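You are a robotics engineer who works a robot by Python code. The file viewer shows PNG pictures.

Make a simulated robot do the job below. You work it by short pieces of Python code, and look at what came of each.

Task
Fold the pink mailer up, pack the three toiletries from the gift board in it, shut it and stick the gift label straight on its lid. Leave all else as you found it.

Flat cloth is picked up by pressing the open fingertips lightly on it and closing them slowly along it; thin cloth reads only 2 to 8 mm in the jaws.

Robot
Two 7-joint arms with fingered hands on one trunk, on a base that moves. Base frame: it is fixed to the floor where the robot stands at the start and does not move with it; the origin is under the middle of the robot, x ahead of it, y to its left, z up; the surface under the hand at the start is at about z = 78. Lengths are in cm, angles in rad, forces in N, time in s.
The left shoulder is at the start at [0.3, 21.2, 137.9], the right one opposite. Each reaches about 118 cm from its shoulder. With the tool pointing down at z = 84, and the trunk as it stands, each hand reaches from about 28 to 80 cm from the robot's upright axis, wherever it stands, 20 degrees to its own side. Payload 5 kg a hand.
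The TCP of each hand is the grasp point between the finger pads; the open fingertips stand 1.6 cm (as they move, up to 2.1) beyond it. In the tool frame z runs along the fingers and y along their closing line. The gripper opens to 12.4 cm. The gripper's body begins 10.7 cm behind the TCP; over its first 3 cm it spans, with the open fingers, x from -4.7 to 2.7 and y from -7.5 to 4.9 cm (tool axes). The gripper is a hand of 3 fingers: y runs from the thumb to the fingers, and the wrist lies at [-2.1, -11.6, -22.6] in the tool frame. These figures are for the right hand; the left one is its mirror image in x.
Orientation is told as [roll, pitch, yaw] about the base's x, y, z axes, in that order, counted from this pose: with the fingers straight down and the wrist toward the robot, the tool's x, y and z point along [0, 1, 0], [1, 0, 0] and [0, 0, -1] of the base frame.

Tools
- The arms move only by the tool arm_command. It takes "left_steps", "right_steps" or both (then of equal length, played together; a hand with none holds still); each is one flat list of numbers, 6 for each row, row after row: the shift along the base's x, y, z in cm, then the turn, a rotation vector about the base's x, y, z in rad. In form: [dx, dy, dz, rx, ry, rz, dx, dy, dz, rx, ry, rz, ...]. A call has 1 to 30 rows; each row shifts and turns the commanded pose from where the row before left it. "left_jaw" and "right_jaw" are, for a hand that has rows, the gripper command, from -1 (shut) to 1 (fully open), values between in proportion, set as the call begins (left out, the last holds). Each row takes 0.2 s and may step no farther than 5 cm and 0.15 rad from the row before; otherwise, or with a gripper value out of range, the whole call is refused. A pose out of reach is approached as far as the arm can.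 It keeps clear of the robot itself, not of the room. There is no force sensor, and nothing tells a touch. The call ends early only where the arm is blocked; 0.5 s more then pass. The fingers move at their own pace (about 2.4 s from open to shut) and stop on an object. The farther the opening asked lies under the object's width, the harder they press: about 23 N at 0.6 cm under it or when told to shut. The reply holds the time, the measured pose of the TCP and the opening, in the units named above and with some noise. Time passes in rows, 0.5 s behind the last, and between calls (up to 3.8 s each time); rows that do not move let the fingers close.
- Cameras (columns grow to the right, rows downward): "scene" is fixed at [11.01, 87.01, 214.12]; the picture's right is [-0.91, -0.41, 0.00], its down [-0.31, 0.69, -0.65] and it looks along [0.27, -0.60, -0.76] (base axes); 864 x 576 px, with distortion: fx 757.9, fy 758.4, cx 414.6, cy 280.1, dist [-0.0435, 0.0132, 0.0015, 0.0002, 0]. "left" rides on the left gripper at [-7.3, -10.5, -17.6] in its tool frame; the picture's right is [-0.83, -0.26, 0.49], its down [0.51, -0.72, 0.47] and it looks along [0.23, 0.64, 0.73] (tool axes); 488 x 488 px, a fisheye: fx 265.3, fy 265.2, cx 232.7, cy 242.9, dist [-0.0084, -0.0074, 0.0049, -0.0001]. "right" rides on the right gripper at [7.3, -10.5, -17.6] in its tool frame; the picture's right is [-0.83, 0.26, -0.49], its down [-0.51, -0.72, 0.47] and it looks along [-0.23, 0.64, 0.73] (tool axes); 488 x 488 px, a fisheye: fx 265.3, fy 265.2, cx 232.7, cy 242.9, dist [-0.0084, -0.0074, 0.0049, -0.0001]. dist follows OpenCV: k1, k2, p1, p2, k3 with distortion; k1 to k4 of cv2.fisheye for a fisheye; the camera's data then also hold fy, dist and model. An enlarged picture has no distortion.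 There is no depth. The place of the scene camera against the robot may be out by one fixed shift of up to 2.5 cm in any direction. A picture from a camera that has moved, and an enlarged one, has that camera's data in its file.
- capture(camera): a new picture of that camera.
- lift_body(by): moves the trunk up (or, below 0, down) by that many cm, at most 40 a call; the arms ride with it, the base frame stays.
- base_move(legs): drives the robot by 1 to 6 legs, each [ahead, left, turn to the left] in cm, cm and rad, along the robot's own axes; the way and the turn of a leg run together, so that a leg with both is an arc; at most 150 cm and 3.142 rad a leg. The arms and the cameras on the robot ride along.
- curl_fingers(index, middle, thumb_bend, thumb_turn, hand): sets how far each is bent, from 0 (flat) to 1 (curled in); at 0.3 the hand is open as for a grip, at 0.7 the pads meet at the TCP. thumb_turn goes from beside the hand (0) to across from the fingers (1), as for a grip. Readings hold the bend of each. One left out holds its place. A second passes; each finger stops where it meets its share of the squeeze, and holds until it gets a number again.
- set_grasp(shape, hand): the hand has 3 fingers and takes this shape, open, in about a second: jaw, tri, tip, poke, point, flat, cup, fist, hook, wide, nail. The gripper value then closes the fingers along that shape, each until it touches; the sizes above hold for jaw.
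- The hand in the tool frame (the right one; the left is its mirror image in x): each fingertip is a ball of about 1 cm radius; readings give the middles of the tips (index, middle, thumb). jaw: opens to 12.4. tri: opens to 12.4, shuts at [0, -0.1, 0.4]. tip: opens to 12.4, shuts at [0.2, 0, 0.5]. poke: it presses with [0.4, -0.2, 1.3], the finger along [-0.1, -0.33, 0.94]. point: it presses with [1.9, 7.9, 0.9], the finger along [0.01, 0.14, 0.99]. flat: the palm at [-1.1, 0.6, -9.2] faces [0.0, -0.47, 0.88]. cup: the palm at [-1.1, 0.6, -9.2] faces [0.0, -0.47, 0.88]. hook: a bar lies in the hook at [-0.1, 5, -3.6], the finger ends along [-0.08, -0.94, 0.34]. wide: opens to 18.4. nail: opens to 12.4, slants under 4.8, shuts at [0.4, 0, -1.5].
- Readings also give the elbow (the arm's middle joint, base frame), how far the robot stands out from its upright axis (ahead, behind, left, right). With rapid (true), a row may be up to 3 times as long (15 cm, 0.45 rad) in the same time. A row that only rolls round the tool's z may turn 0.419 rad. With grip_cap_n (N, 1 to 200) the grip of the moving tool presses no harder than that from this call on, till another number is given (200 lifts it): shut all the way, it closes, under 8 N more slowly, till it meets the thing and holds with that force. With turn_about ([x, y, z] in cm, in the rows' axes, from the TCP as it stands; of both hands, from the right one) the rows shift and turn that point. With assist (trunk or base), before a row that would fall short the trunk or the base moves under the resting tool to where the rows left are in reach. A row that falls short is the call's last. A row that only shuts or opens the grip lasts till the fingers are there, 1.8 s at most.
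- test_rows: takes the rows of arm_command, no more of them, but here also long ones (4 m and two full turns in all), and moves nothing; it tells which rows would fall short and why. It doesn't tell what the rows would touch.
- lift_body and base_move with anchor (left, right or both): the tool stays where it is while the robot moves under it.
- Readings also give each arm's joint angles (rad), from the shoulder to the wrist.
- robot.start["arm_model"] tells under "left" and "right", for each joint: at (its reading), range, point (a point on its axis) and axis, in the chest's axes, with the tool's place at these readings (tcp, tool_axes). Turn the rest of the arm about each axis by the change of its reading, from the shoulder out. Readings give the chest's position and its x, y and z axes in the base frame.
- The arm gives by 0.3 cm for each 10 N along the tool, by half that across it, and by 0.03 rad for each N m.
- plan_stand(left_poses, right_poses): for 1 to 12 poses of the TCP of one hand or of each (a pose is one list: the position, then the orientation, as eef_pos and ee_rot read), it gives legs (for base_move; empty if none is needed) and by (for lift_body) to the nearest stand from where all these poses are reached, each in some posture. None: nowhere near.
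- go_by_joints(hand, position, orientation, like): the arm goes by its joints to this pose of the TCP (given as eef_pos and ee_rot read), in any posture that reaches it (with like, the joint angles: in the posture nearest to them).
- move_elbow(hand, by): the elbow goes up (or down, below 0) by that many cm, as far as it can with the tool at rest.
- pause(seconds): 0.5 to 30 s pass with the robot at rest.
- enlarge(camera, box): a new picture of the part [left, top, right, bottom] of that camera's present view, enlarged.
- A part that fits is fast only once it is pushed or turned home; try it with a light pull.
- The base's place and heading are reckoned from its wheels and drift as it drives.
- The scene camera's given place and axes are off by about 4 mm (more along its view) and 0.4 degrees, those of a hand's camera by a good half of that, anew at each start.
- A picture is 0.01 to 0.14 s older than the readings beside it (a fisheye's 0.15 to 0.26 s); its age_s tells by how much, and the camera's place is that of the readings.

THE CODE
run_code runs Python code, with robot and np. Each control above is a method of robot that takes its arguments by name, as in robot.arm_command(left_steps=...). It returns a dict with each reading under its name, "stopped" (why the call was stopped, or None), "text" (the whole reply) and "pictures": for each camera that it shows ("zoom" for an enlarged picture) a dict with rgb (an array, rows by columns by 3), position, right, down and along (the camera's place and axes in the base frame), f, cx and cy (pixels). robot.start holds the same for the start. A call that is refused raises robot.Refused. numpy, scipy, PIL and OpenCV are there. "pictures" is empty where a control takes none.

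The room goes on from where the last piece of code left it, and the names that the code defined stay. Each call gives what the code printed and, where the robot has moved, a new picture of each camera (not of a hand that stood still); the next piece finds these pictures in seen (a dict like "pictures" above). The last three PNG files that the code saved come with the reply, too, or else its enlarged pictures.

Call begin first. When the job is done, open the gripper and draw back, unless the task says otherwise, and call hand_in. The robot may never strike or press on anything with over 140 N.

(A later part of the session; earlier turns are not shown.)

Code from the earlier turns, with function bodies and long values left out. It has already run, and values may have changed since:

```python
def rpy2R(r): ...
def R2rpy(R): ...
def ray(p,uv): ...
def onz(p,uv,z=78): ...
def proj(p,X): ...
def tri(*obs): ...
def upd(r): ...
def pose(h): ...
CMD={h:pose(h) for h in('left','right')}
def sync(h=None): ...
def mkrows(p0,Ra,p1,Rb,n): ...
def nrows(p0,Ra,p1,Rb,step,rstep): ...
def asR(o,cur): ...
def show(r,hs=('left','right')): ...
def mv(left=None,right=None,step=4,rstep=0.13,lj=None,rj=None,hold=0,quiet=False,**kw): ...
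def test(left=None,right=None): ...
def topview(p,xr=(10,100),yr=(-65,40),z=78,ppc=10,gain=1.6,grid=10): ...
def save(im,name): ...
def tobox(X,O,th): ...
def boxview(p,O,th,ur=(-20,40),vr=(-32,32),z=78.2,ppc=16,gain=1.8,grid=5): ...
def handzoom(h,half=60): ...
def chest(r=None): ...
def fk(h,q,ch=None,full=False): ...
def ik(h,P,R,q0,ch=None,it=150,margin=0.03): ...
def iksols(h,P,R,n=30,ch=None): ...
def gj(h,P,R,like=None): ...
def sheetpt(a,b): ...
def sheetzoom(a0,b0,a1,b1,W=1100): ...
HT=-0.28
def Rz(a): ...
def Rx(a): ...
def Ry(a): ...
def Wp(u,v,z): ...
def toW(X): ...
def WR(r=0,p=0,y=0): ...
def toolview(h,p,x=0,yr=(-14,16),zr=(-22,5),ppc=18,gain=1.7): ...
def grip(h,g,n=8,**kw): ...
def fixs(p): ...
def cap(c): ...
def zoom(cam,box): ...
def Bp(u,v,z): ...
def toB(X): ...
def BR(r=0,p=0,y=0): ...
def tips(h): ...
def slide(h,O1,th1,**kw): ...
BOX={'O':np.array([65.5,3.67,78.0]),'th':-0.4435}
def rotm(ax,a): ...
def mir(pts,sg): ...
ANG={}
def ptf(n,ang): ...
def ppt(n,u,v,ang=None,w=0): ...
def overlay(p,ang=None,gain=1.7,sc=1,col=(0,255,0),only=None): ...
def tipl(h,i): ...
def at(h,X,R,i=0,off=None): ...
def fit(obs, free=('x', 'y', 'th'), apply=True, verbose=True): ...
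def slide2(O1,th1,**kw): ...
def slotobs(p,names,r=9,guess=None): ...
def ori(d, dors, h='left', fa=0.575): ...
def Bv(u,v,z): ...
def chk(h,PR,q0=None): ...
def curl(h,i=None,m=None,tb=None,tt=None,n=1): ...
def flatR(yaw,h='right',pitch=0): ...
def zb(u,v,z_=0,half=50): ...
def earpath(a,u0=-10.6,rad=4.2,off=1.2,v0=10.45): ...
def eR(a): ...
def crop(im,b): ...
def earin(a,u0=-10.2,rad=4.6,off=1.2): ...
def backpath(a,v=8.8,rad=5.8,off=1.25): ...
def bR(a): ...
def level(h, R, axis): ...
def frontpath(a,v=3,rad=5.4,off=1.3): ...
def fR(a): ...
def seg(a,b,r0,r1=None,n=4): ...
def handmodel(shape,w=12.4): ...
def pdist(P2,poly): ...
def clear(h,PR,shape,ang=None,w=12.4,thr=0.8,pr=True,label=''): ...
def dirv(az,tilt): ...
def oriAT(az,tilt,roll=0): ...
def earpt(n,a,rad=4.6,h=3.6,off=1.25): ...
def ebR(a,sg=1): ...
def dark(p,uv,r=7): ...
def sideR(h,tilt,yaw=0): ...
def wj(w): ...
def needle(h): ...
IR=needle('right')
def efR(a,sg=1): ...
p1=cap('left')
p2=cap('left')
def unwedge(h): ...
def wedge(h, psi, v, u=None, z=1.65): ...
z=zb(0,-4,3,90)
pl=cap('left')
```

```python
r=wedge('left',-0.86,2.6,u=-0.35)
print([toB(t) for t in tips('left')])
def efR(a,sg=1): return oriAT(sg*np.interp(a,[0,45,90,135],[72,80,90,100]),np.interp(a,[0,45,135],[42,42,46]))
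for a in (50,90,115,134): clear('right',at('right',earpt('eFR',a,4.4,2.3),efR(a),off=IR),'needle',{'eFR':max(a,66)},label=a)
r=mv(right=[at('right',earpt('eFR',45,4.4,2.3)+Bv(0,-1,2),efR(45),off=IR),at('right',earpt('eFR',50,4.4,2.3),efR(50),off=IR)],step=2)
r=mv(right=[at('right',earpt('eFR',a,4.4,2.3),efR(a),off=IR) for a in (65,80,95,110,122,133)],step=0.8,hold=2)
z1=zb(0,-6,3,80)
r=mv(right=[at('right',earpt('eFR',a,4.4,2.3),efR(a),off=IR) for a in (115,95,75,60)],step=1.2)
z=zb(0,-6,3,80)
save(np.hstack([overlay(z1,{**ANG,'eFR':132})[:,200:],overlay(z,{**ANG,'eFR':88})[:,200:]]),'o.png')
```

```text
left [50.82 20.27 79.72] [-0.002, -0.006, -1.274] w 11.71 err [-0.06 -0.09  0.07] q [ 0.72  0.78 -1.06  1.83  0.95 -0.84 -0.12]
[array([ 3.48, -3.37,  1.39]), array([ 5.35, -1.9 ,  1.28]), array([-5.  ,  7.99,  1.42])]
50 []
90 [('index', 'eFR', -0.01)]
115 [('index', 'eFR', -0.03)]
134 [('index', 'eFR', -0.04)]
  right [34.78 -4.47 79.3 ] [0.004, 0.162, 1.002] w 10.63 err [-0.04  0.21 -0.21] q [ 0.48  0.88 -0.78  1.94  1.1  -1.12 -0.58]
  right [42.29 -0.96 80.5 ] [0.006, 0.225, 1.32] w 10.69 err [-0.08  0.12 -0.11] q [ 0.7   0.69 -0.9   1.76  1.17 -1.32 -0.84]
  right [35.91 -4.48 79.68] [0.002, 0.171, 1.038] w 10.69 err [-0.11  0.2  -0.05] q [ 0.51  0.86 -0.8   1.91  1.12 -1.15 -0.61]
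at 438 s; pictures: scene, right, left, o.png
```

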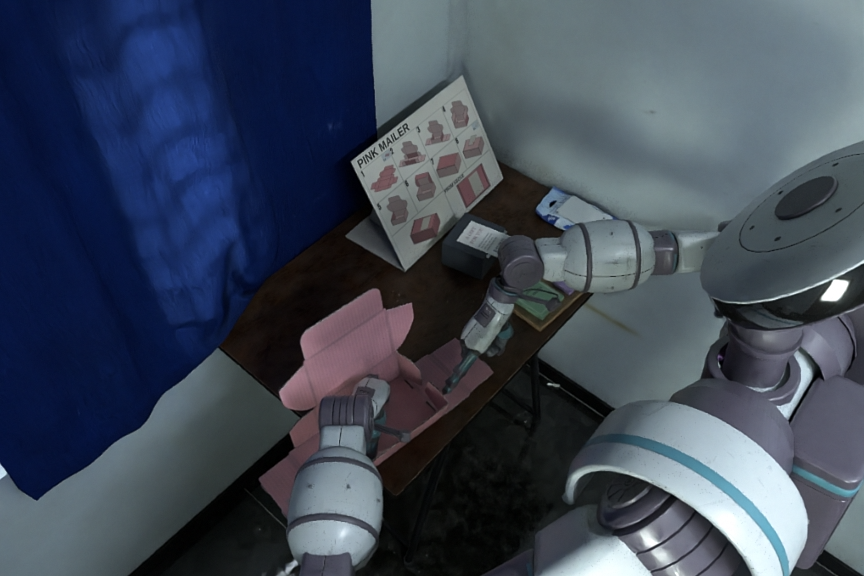

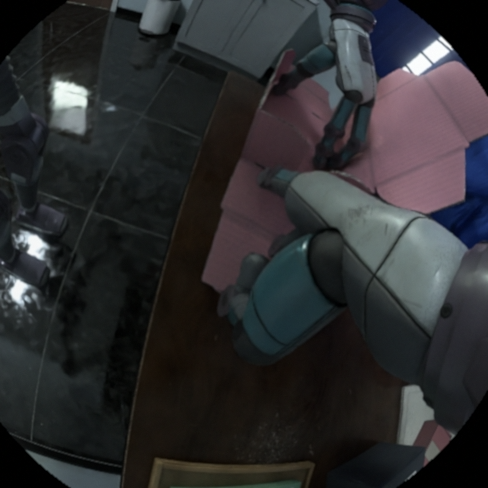

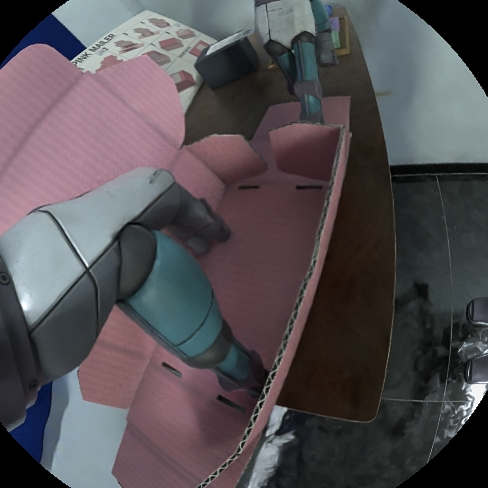

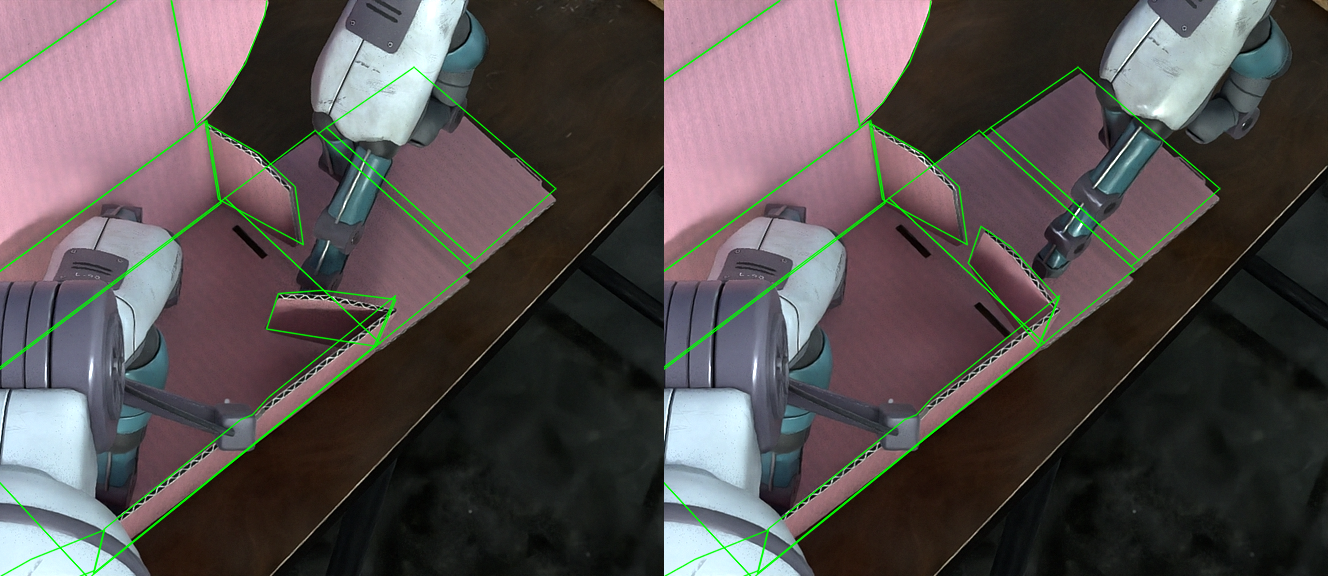

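```python
ANG.update(eFR=86,F=76)
r=mv(right=[(CMD['right'][0]+Bv(0,-5,4),None),(Bp(-6,-24,16),BR(0,0,0.5))],step=3)
r=mv(left=(CMD['left'][0]+[0,0,0.45],None),quiet=True)
r=slide('left',Wp(45,13.5,0),HT+0.03,step=0.6,rstep=0.03)
P,R=CMD['left']; r=mv(left=(P+[0,0,1],Rz(-0.2)@R),quiet=True); grip('left',-0.2,8)
r=mv(left=[(Bp(-1.5,2.6,13),None),(Bp(-6,30,15),oriAT(-75,45))],step=3)
r=upd(robot.set_grasp(shape='jaw',hand='right'))
IL=needle('left')
r=grip('right',-0.4,8)
z=zb(0,0,3,95); pl=cap('left')
save(np.hstack([overlay(z),overlay(pl,sc=576/488)]),'o.png')
```

```text
right [35.05 -1.64 93.92] [0.001, -0.003, 0.084] w 10.57 err [ 0.01  0.11 -0.08] q [ 0.32  0.86 -0.55  2.36  0.51 -1.32  0.58]
  left [49.52 19.91 80.22] [0.003, 0.0, -1.111] w 11.71 err [-0.16 -0.13  0.12] q [ 0.65  0.76 -1.01  1.91  0.74 -0.9   0.14]
  left [50.91 47.84 93.1 ] [0.004, 0.206, -1.555] w 4.99 err [-0.08 -0.15  0.1 ] q [ 0.78  1.29 -0.96  2.    1.52 -1.06 -0.71]
 needle left [0.0, 0.93, 1.0, 1.0] [[-1.56, 11.86, -2.98], [1.33, -0.33, -5.69], [-0.94, -0.3, -5.0]]
at 468 s; pictures: scene, right, left, o.png
```

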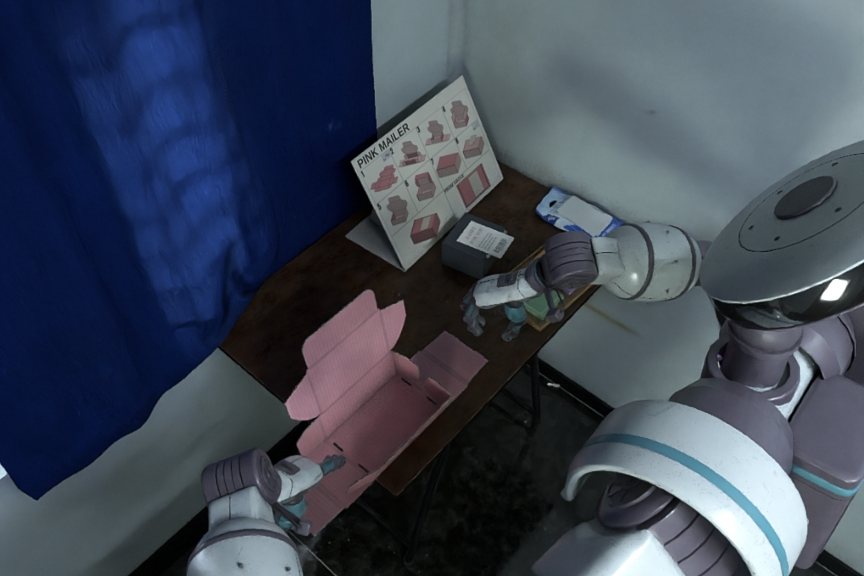

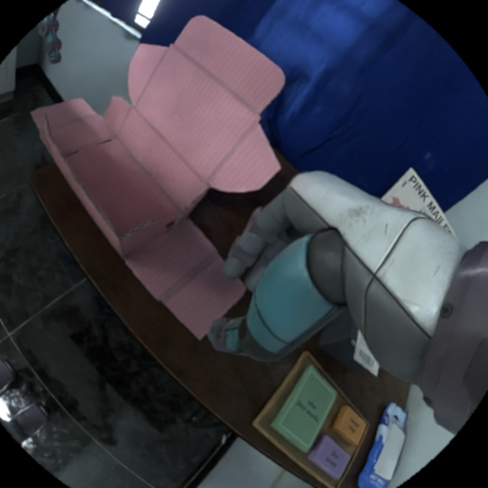

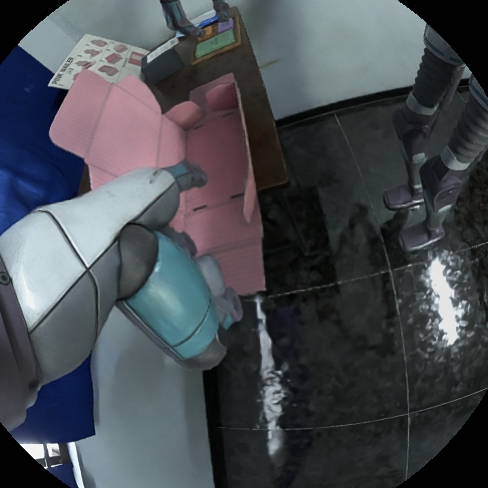

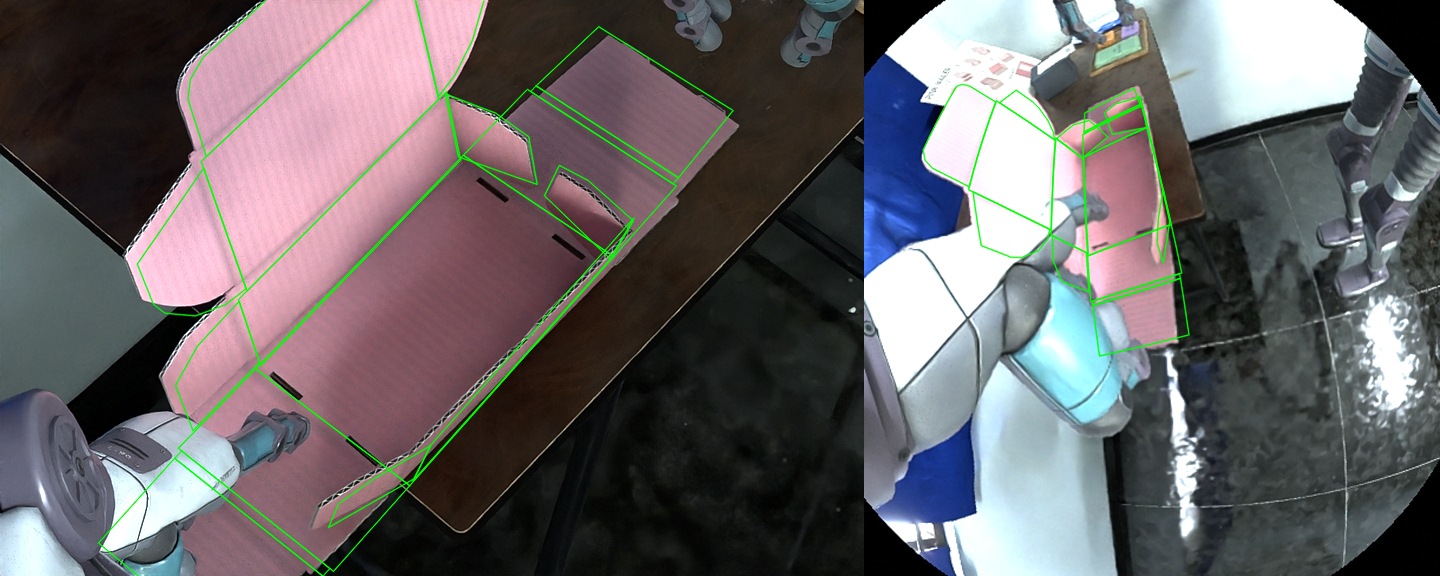

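```python
fit(slotobs(z,['RB','RF','LB'],18,{'RB':(492,189),'RF':(568,246),'LB':(286,386)})+[(z,'iR',-6.1,-26,(738,125)),(z,'iR',6.1,-26,(608,36))])
fit([(z,'F',-14,-10.45,(630,228)),(z,'eFL',-12.15,16.8,(315,505)),(z,'eFL',-7.1,16.8,(312,528)),(z,'eBL',12.3,16.8,(160,377)),(z,'B',14.15,-10.45,(449,96)),(z,'lid',27.15,9.65,(190,158))],free=('B','F','eBL','eFL','lid'))
r=mv(right=[(Bp(-2,-6,14),BR(0,0,0)),(Bp(-1,-2,12),BR(0,0,-1.0))])
r=wedge('right',-0.82,-2.0,u=-0.45)
def eflR(a): return efR(a,-1)
r=mv(left=[at('left',earpt('eFL',0,4.6,2.3)+Bv(-2,4,6),eflR(0),off=IL),at('left',earpt('eFL',-3,4.6,2.3),eflR(0),off=IL)],step=2.5)
r=mv(left=[at('left',earpt('eFL',a,4.6,2.3),eflR(a),off=IL) for a in (15,30,45,60,75,88)],step=0.8)
pr=cap('right'); pl=cap('left')
save(np.hstack([overlay(pr,{**ANG,'eFL':88},sc=1.4,gain=1.5),overlay(pl,{**ANG,'eFL':88},sc=1.4,gain=1.3)]),'o.png')
```

```text
{'x': 49.655, 'y': 17.907, 'th': -0.297} res [0.03 0.11 0.04 0.01 0.04] W [45.14 14.03 78.  ] -0.017
{'B': 82.519, 'F': 76.907, 'eBL': -2.692, 'eFL': 17.42, 'lid': -3.273} res [0.13 0.18 0.13 0.04 0.01 0.19] W [45.14 14.03 78.  ] -0.017
  right [48.21 16.51 89.93] [-0.002, 0.003, -1.303] w 3.74 err [ 0.1   0.22 -0.07] q [ 0.36 -0.21 -0.59  1.81 -0.78 -2.02  1.26]
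  right [48.76 16.34 79.75] [0.004, -0.009, -1.12] w 11.68 err [0.12 0.21 0.1 ] q [ 0.42  0.03 -0.8   1.71 -0.46 -1.88  1.47]
  left [47.   46.9  78.95] [-0.001, 0.16, -1.558] w 10.9 err [-0.08 -0.07  0.  ] q [ 0.64  1.22 -1.08  1.9   1.43 -0.81 -0.78]
  left [55.5  41.35 80.82] [0.002, 0.191, -1.863] w 11.19 err [0.07 0.03 0.1 ] q [ 0.82  1.   -1.07  1.68  1.51 -1.11 -1.1 ]
at 488 s; pictures: scene, right, left, o.png
```

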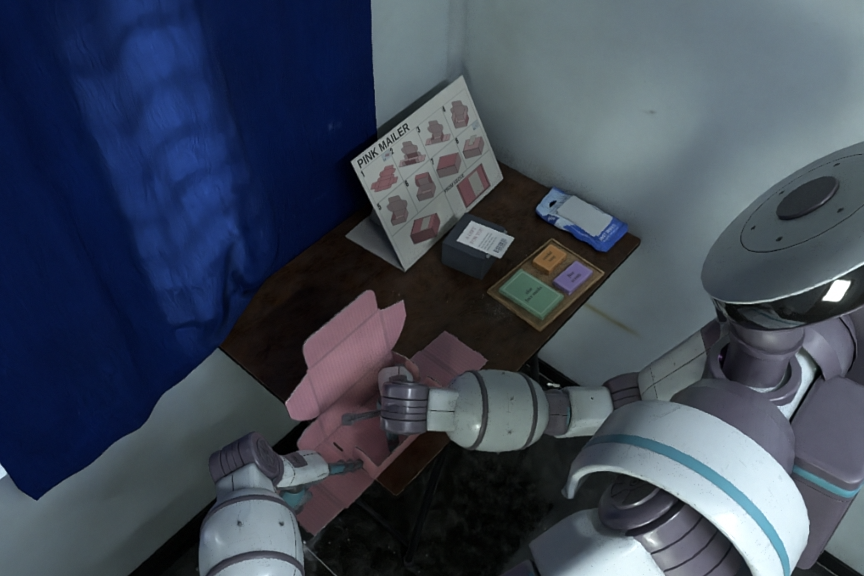

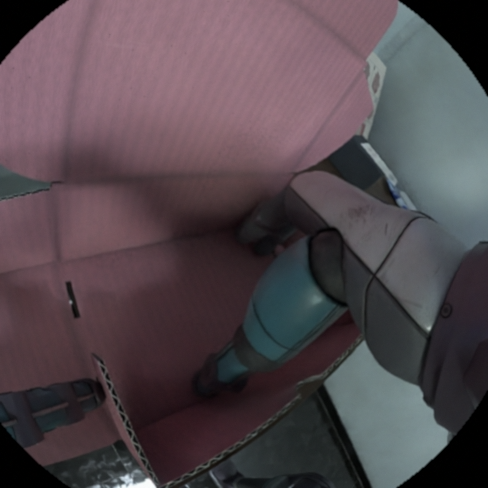

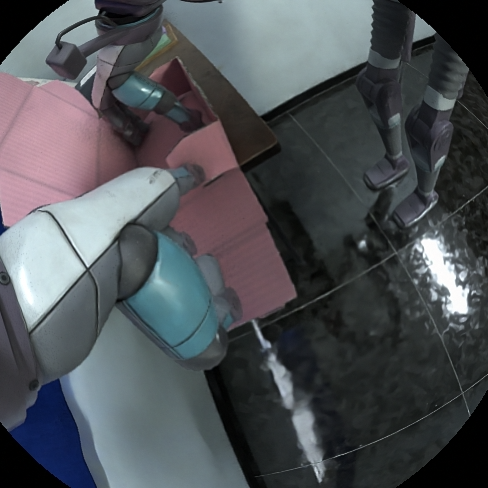

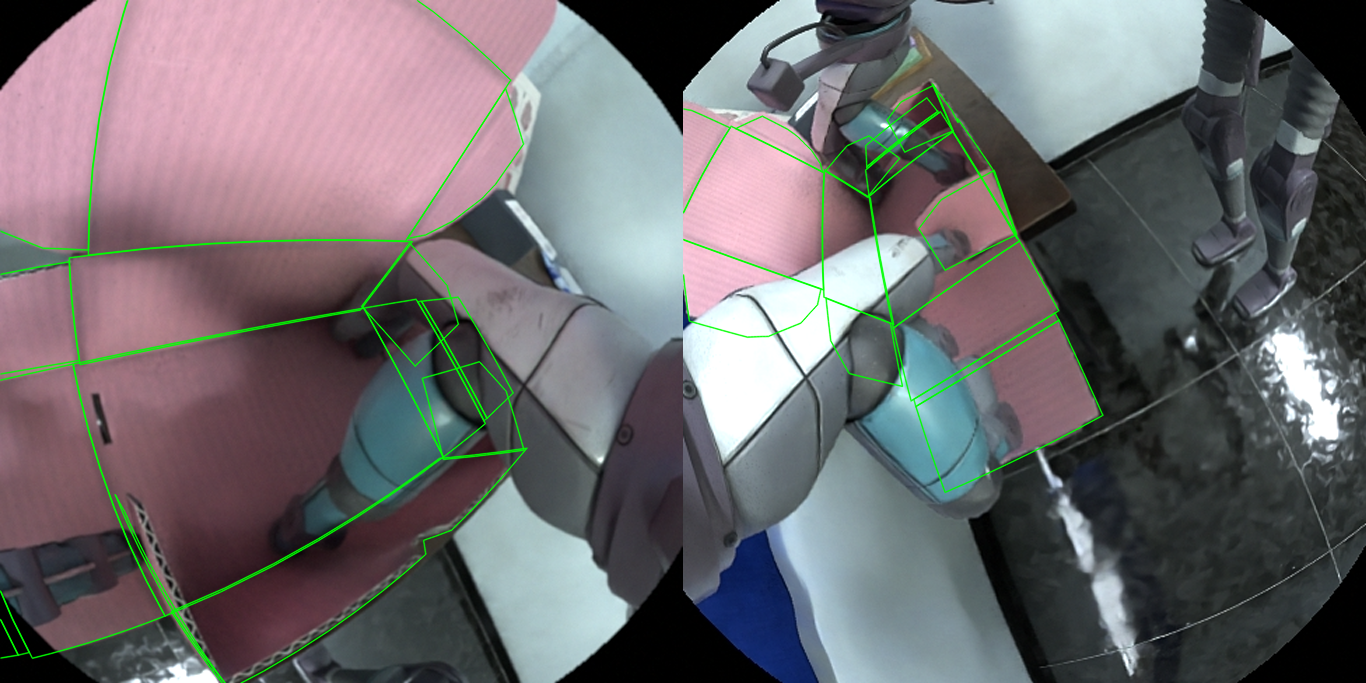

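```python
r=mv(left=[at('left',earpt('eFL',a,4.6,2.3),eflR(a),off=IL) for a in (70,45)],step=1.2)
ANG.update(eFL=62,B=83)
def eblR(a): return oriAT(-np.interp(a,[0,45,90,135],[95,85,66,60]),np.interp(a,[0,45,135],[45,45,55]))
r=mv(left=[(CMD['left'][0]+Bv(0,6,4),None),at('left',Bp(10.5,22,7),eblR(0),off=IL)],step=3)
unwedge('right')
r=mv(right=[(Bp(-0.8,-2.6,3),BR(0,0,0)),(Bp(-0.8,-2.6,3),BR(0,0,1.2))])
r=wedge('right',0.88,-2.6,u=-0.45)
z=zb(0,0,3,95); pr=cap('right')
fit(slotobs(z,['LB','LF'],16)+slotobs(pr,['LB','LF'],8))
for a in (-18,0,45,70,90,110,130): clear('left',at('left',earpt('eBL',a,4.8,2.2),eblR(a),off=IL),'needle',{'eBL':max(a,0)},label=a)
save(np.hstack([overlay(z),overlay(pr,sc=576/488)]),'o.png')
```

```text
left [52.2  45.25 79.85] [0.005, 0.159, -1.692] w 11.2 err [-0.05  0.06  0.03] q [ 0.73  1.12 -1.07  1.77  1.52 -0.95 -0.98]
  left [72.08 46.51 84.78] [-0.001, 0.201, -1.955] w 10.96 err [-0.07 -0.12  0.22] q [ 1.04  0.83 -1.03  1.17  1.61 -1.37 -1.5 ]
  right [48.18 15.73 80.81] [-0.001, -0.006, 0.9] w 3.65 err [ 0.05  0.08 -0.19] q [ 0.79  0.58 -1.13  1.79  0.93 -0.94 -0.18]
  right [48.58 15.68 79.73] [0.001, -0.014, 0.578] w 11.76 err [0.12 0.13 0.08] q [ 0.68  0.54 -1.05  1.84  0.61 -0.99  0.2 ]
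code54:8: RuntimeWarning: invalid value encountered in scalar divide
  return np.array([u+(m*xx).sum()/m.sum(),v+(m*yy).sum()/m.sum()])
Traceback (most recent call last):
  File "code77", line 10, in <module>
    fit(slotobs(z,['LB','LF'],16)+slotobs(pr,['LB','LF'],8))
                                  ~~~~~~~^^^^^^^^^^^^^^^^^^
  File "code31", line 7, in slotobs
    uv=dark(p,uv,r);uv=dark(p,uv,r)
                       ~~~~^^^^^^^^
  File "code54", line 5, in dark
    g=np.pad(p['rgb'][:,:,0].astype(float),r+1,mode='edge'); u,v=int(round(uv[0])),int(round(uv[1]))
                                                                     ~~~~~^^^^^^^
ValueError: cannot convert float NaN to integer
at 511 s; pictures: scene, right, left, 459_zoom.png
```

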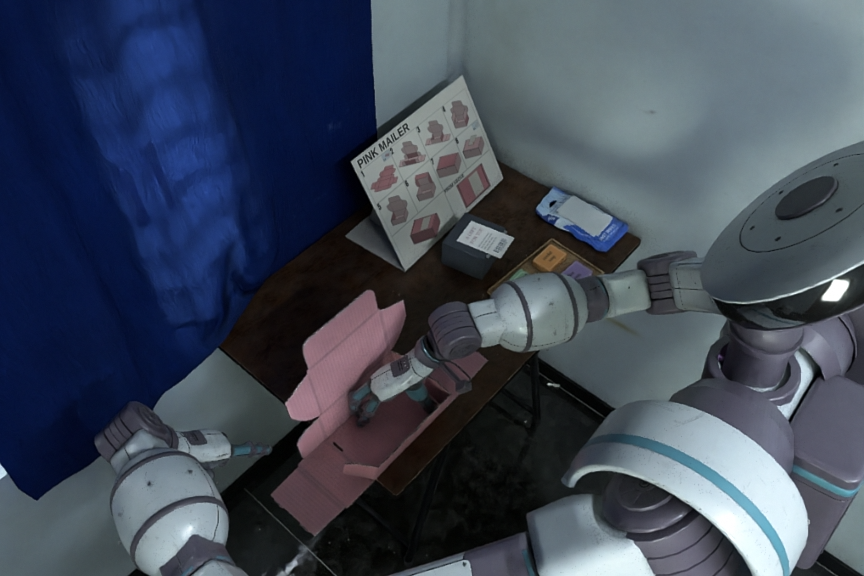

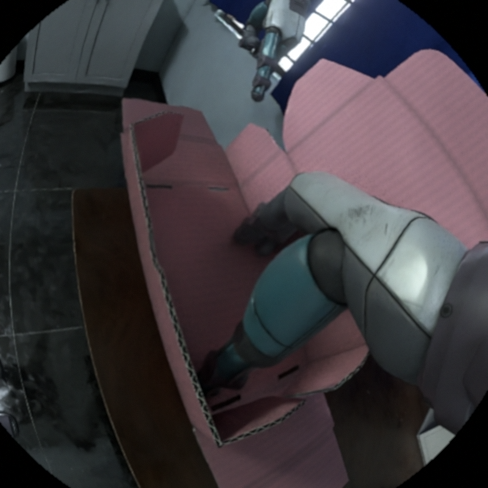

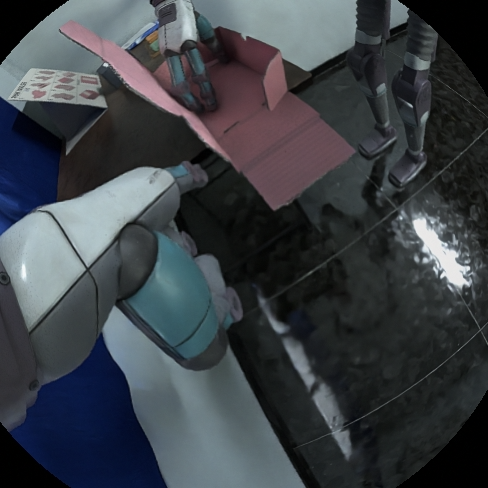

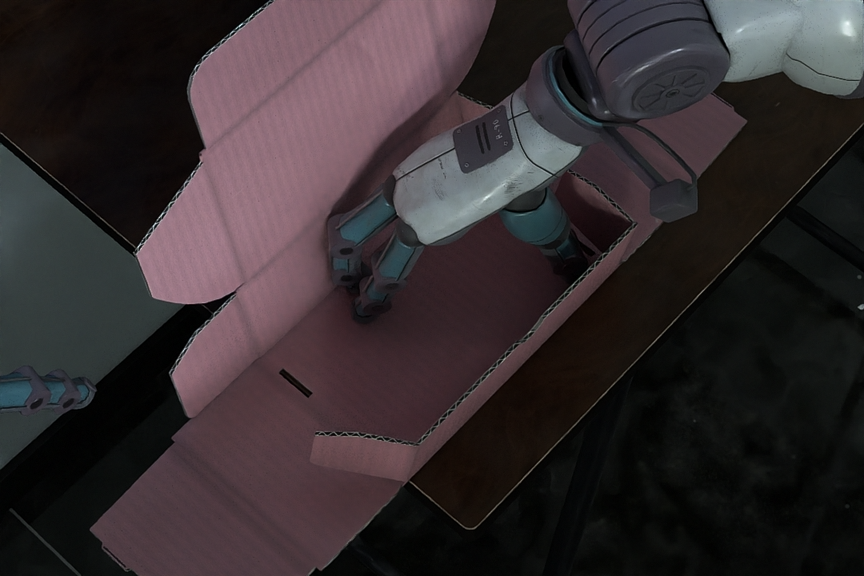

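```python
fit([(z,'base',3.6,10.22,(296,383)),(z,'iR',-6.1,-26,(747,121)),(z,'iL',6.1,26,(90,530)),(z,'oL',6.7,18.2,(173,438))])
fit([(z,'F',-14,-10.45,(636,224)),(z,'eFL',-12.15,16.8,(315,434)),(z,'eBL',12.3,16.8,(170,374)),(z,'B',14.15,-10.45,(458,93)),(z,'lid',27.15,9.65,(200,152))],free=('B','F','eBL','eFL','lid'))
for a in (-18,0,45,70,90,110,130): clear('left',at('left',earpt('eBL',a,4.8,2.2),eblR(a),off=IL),'needle',{'eBL':max(a,0)},label=a)
r=mv(left=[at('left',earpt('eBL',-20,4.8,2.2),eblR(0),off=IL)],step=2.5)
r=mv(left=[at('left',earpt('eBL',a,4.8,2.2),eblR(a),off=IL) for a in (0,15,30,45,60,75,90)],step=0.8)
z=zb(0,4,3,80); pr=cap('right')
A={**ANG,'eBL':90}
save(np.hstack([overlay(z,A),overlay(pr,A,sc=576/488)]),'o.png')
```

```text
{'x': 49.668, 'y': 17.894, 'th': -0.295} res [0.06 0.04 0.04 0.08] W [45.15 14.02 78.  ] -0.015
{'B': 82.678, 'F': 77.988, 'eBL': -2.498, 'eFL': 55.675, 'lid': -3.877} res [0.05 0.08 0.02 0.02 0.01] W [45.15 14.02 78.  ] -0.015
-18 []
0 [('index', 'eBL', -0.04)]
45 [('index', 'eBL', -0.11)]
70 [('index', 'eBL', -0.19)]
90 [('index', 'eBL', -0.23)]
110 [('index', 'eBL', -0.26)]
130 [('index', 'eBL', -0.26)]
  left [69.13 39.6  79.74] [0.003, 0.209, -1.954] w 10.96 err [-0.12 -0.12  0.23] q [ 0.99  0.76 -1.08  1.21  1.55 -1.27 -1.41]
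  left [55.13 40.59 81.57] [-0.001, 0.292, -1.446] w 10.78 err [-0.1  -0.17  0.03] q [ 0.82  1.01 -1.08  1.78  1.25 -1.06 -0.52]
at 520 s; pictures: scene, left, o.png
```

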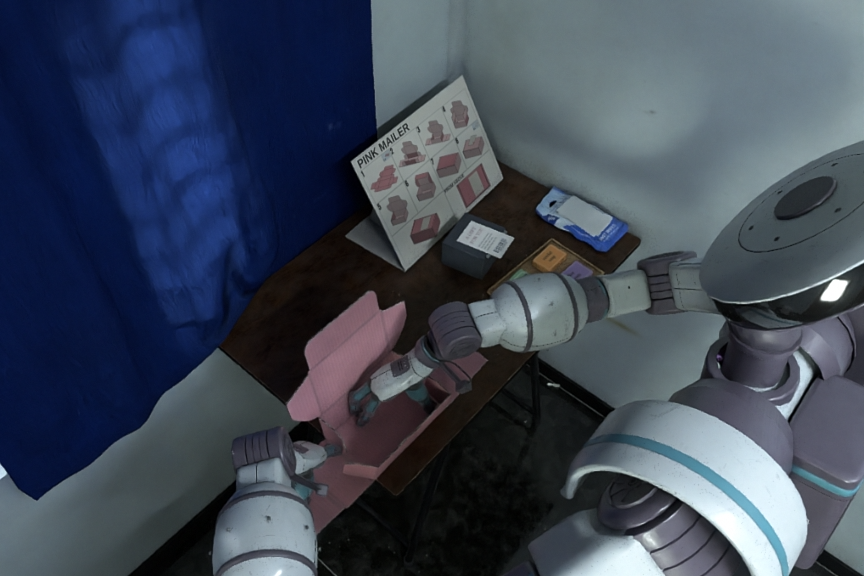

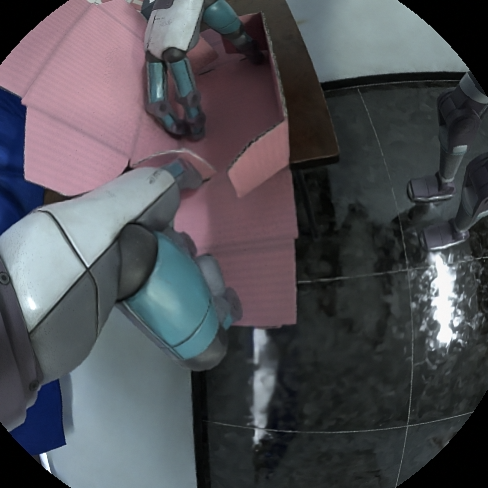

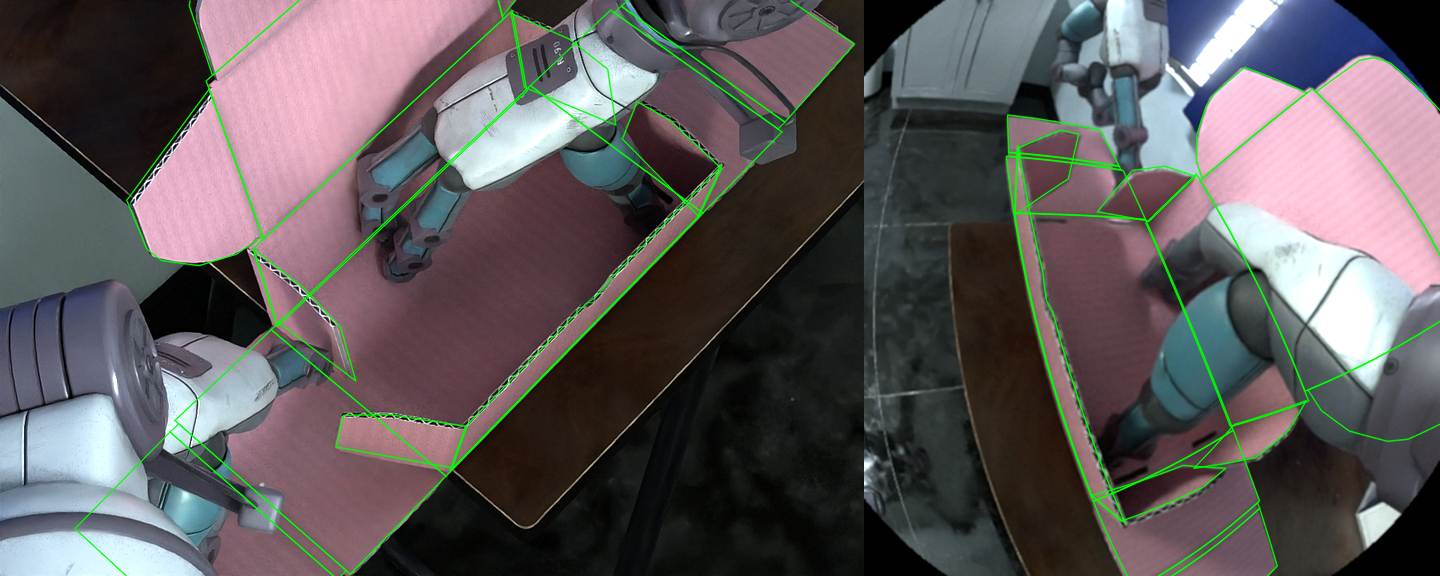

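```python
r=mv(left=[at('left',earpt('eBL',a,4.8,2.2),eblR(a),off=IL) for a in (105,120,134)],step=0.8,hold=2)
r=mv(left=[at('left',earpt('eBL',a,4.8,2.2),eblR(a),off=IL) for a in (115,95,75,60)],step=1.2)
ANG.update(eBL=88)
r=mv(left=[(CMD['left'][0]+Bv(0,5,1),None),at('left',earpt('eFL',35,4.4,2.3)+Bv(0,4,1),eflR(35),off=IL),at('left',earpt('eFL',38,4.4,2.3),eflR(38),off=IL)],step=2)
for a in (50,90,115,134): clear('left',at('left',earpt('eFL',a,4.4,2.3),eflR(a),off=IL),'needle',{'eFL':max(a,56)},label=a)
r=mv(left=[at('left',earpt('eFL',a,4.4,2.3),eflR(a),off=IL) for a in (55,70,85,100,112,123,134)],step=0.8,hold=2)
z1=zb(0,4,3,80)
r=mv(left=[at('left',earpt('eFL',a,4.4,2.3),eflR(a),off=IL) for a in (115,95,75,60)],step=1.2)
r=mv(left=(CMD['left'][0]+Bv(0,16,4),None),step=3)
ANG.update(eFL=88)
z=zb(0,4,3,80); pr=cap('right')
save(np.hstack([overlay(z1,{**ANG,'eFL':134})[:,:700],overlay(z)[:,:700]]),'o.png')
```

```text
left [53.22 36.9  82.62] [-0.002, 0.377, -1.349] w 10.3 err [-0.16 -0.03  0.1 ] q [ 0.86  0.94 -1.12  1.83  1.12 -1.17 -0.27]
  left [59.74 42.05 80.73] [0.002, 0.235, -1.668] w 10.95 err [-0.04 -0.18  0.06] q [ 0.86  0.97 -1.07  1.61  1.44 -1.09 -0.93]
  left [51.26 45.27 79.68] [-0.001, 0.156, -1.673] w 10.94 err [-0.17 -0.24  0.03] q [ 0.7   1.13 -1.05  1.79  1.51 -0.93 -0.96]
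50 [('index', 'eFL', 0.22)]
90 [('index', 'eFL', -0.29)]
115 [('index', 'eFL', -0.27)]
134 [('index', 'eFL', -0.23)]
  left [55.78 36.77 80.98] [-0.002, 0.221, -2.036] w 10.83 err [-0.09 -0.22  0.  ] q [ 0.89  0.9  -1.12  1.66  1.47 -1.21 -1.18]
  left [53.31 43.82 80.11] [0.002, 0.168, -1.752] w 10.97 err [-0.16 -0.12  0.01] q [ 0.75  1.08 -1.05  1.74  1.51 -1.01 -1.02]
  left [57.87 59.21 84.19] [0.003, 0.164, -1.75] w 10.97 err [-0.25 -0.04  0.09] q [ 0.73  1.24 -0.96  1.6   1.77 -1.09 -1.36]
at 538 s; pictures: scene, left, o.png
```

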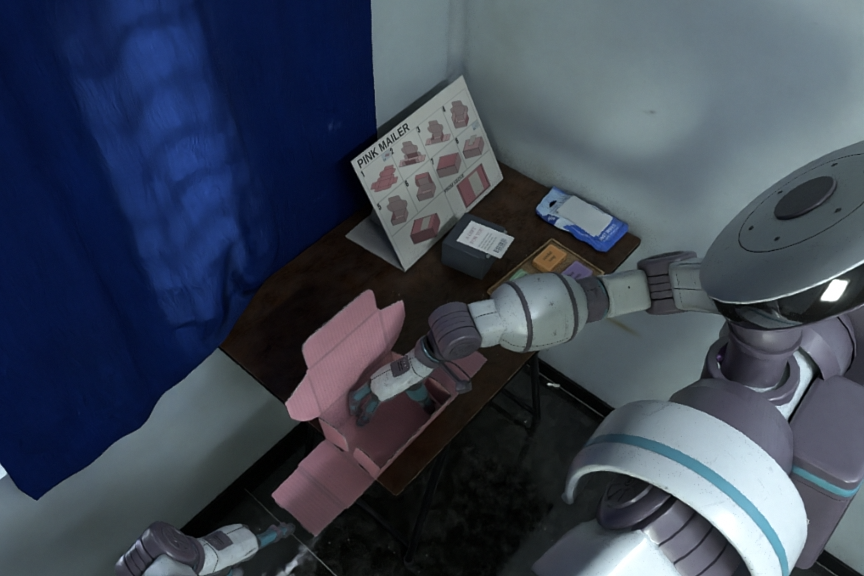

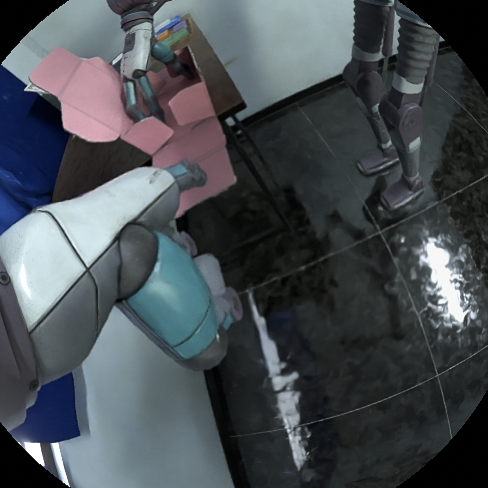

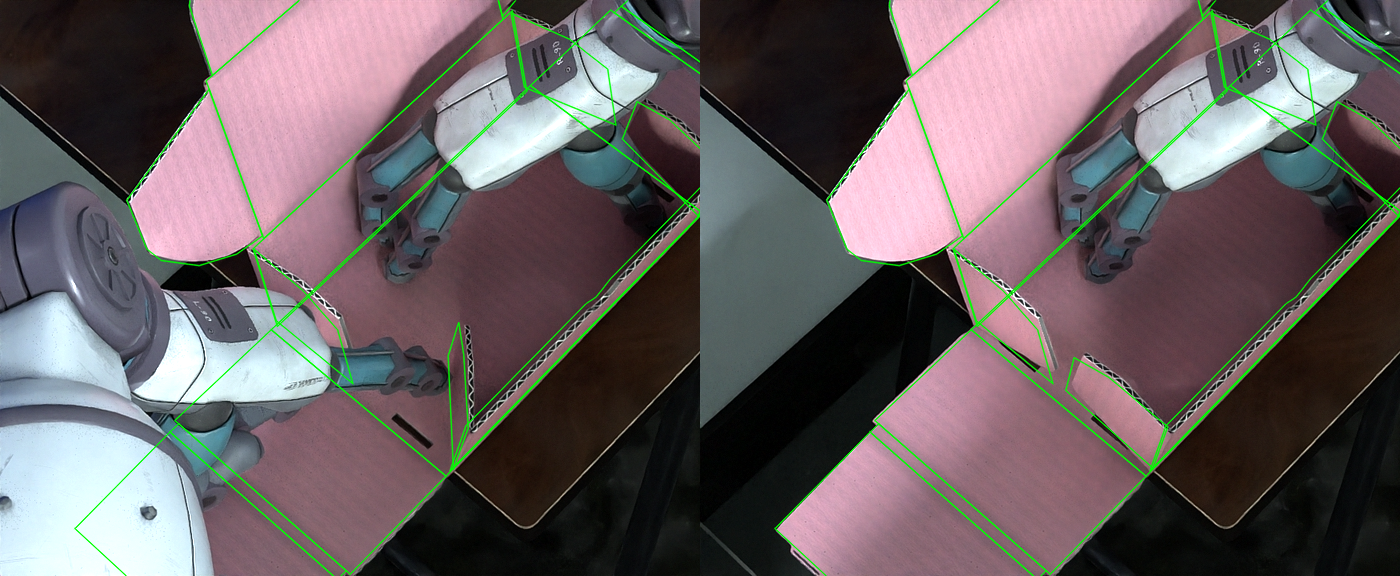

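```python
ANG.update(eFL=93,eBL=92,F=75)
P,R=CMD['right']; r=mv(right=(P+[0,0,1.2],Rz(0.2)@R),step=0.7,quiet=True); grip('right',-0.25,8)
PRr=(Bp(-0.3,-3.5,1.6),BR(0,0,1.45)); clear('right',PRr,'jaw',{'F':92,'B':92,'lid':0},w=4.6)
r=mv(right=[(PRr[0]+[0,0,1.2],PRr[1]),PRr],step=0.8)
Rf=oriAT(-35,35)
def wallpt(n,a,v,h=6.0,off=1.25): return ppt(n,(6.7+h)*(1 if n=='B' else -1),v,{**ANG,n:a},-off)
for a in(65,92): clear('left',at('left',wallpt('F',a,3),Rf,off=IL),'needle',{'F':max(a,75)})
r=mv(left=[at('left',Bp(-14,20,12),Rf,off=IL),at('left',wallpt('F',58,3),Rf,off=IL)],step=3)
r=mv(left=[at('left',wallpt('F',a,3),Rf,off=IL) for a in(70,80,92)],step=0.6,hold=1)
z1=zb(0,2,3,80)
r=mv(left=[at('left',wallpt('F',60,3),Rf,off=IL)],step=1)
z=zb(0,2,3,80)
save(np.hstack([overlay(z1,{**ANG,'F':92})[:,:760],overlay(z,{**ANG,'F':88})[:,:760]]),'o.png')
```

```text
[('index', 'base', -0.35), ('index', 'table', -0.11), ('middle', 'base', -0.35), ('middle', 'table', -0.11), ('thumb', 'base', -0.17), ('thumb', 'table', 0.07)]
  right [48.39 14.87 79.88] [0.003, -0.001, 1.154] w 4.62 err [0.03 0.24 0.28] q [ 0.86  0.57 -1.18  1.69  1.2  -0.96 -0.56]
 []
 [('index', 'F', -0.24)]
  left [33.87 34.15 80.2 ] [0.005, 0.036, -0.907] w 10.97 err [-0.05 -0.17  0.21] q [ 0.48  1.14 -1.2   2.3   0.29 -0.83  0.75]
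  left [36.85 33.32 81.67] [0.004, 0.035, -0.91] w 11.05 err [-0.13 -0.07  0.06] q [ 0.56  1.13 -1.2   2.27  0.39 -0.84  0.7 ]
  left [33.9  34.11 80.28] [0.006, 0.032, -0.909] w 11.04 err [-0.17 -0.16  0.14] q [ 0.49  1.14 -1.21  2.3   0.29 -0.83  0.75]
at 552 s; pictures: scene, right, left, o.png
```

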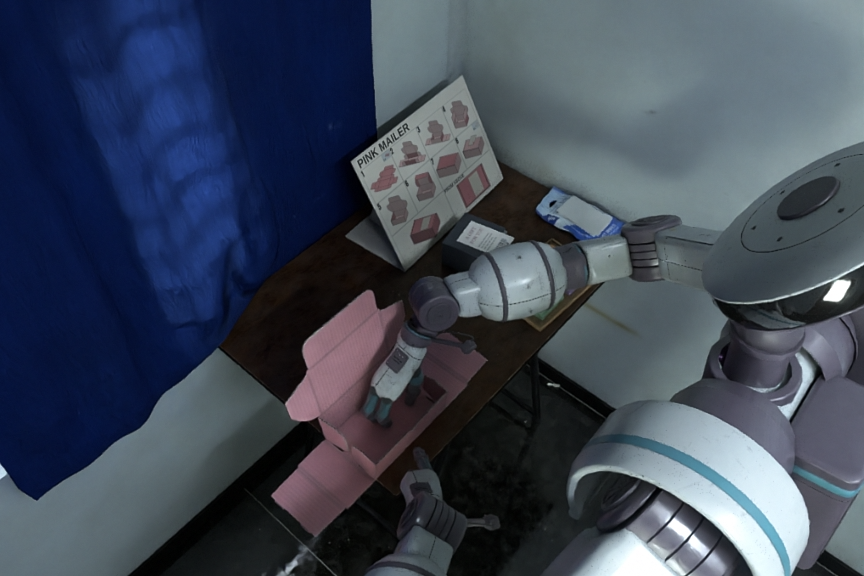

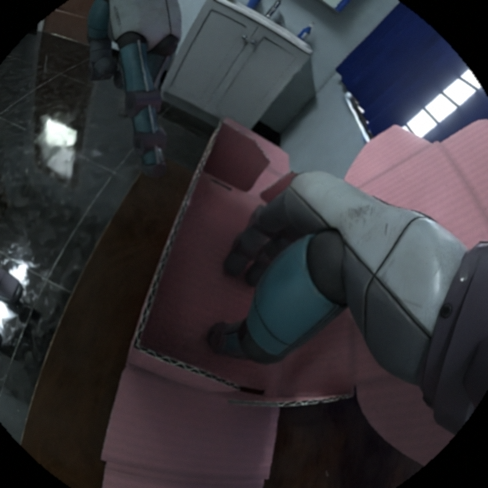

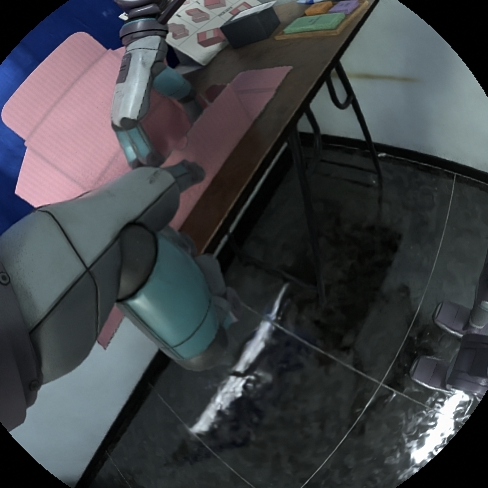

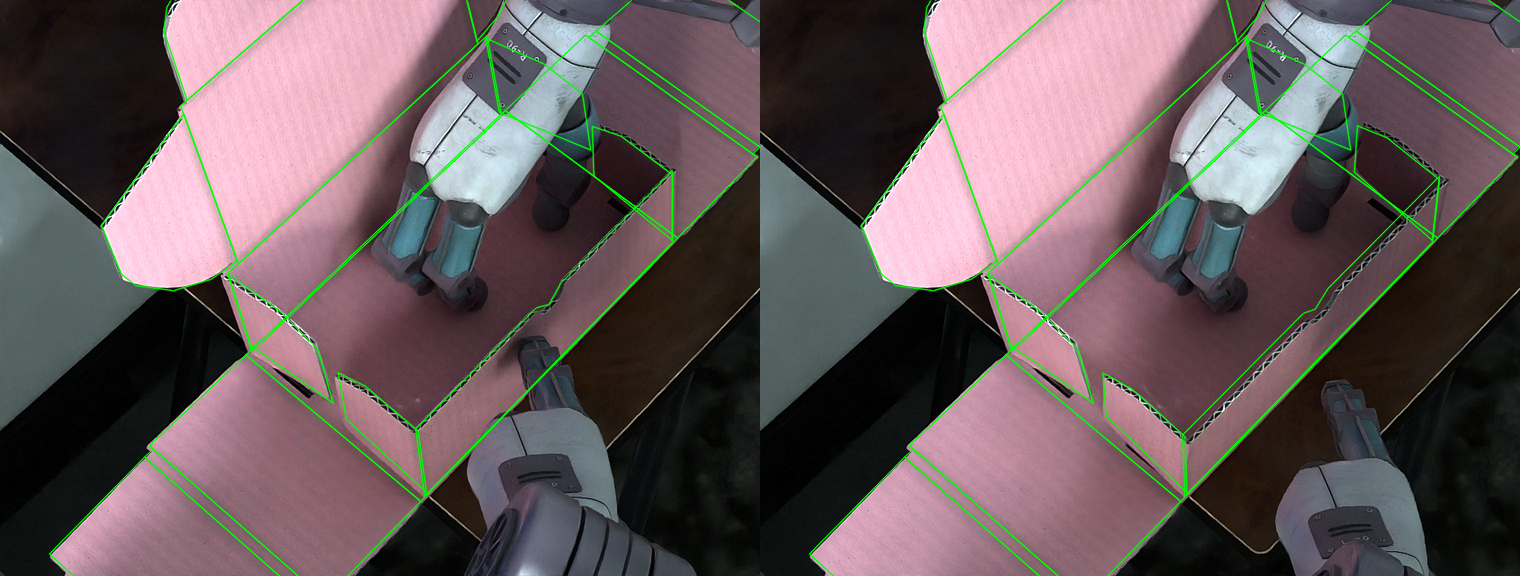

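```python
ANG.update(F=84)
Rb=oriAT(-100,45)
for a in(65,91): clear('left',at('left',wallpt('B',a,7,5.2),Rb,off=IL),'needle',{'B':max(a,83)})
wp=[at('left',Bp(-13,20,12),Rf,off=IL),at('left',Bp(4,26,10),oriAT(-85,45),off=IL),at('left',Bp(12,21,7),Rb,off=IL),at('left',Bp(12,13,5.5),Rb,off=IL),at('left',wallpt('B',58,7,5.2),Rb,off=IL)]
for w in wp: clear('left',w,'needle')
r=mv(left=wp,step=3)
r=mv(left=[at('left',wallpt('B',a,7,5.2),Rb,off=IL) for a in(70,80,90)],step=0.6,hold=1)
z1=zb(0,2,3,80)
r=mv(left=[at('left',wallpt('B',58,7,5.2),Rb,off=IL),wp[3],wp[2]],step=1.5)
z=zb(0,2,3,80)
save(np.hstack([overlay(z1,{**ANG,'B':90})[:,:760],overlay(z,{**ANG,'B':90})[:,:760]]),'o.png')
```

```text
[]
 [('index', 'B', 0.07), ('index', 'lid', 0.41), ('index', 'dL', 0.5)]
 []
 []
 []
 []
 []
  left [68.57 31.82 81.69] [0.007, 0.213, -2.038] w 10.94 err [-0.11  0.09  0.26] q [ 1.05  0.66 -1.12  1.23  1.52 -1.3  -1.37]
  left [66.1  32.47 83.07] [0.007, 0.212, -2.038] w 10.93 err [-0.13 -0.    0.19] q [ 1.03  0.72 -1.11  1.34  1.52 -1.3  -1.31]
  left [74.07 44.67 84.62] [0.007, 0.209, -2.04] w 10.93 err [-0.1  -0.02  0.06] q [ 1.08  0.76 -1.05  1.08  1.6  -1.41 -1.6 ]
at 563 s; pictures: scene, left, o.png
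```

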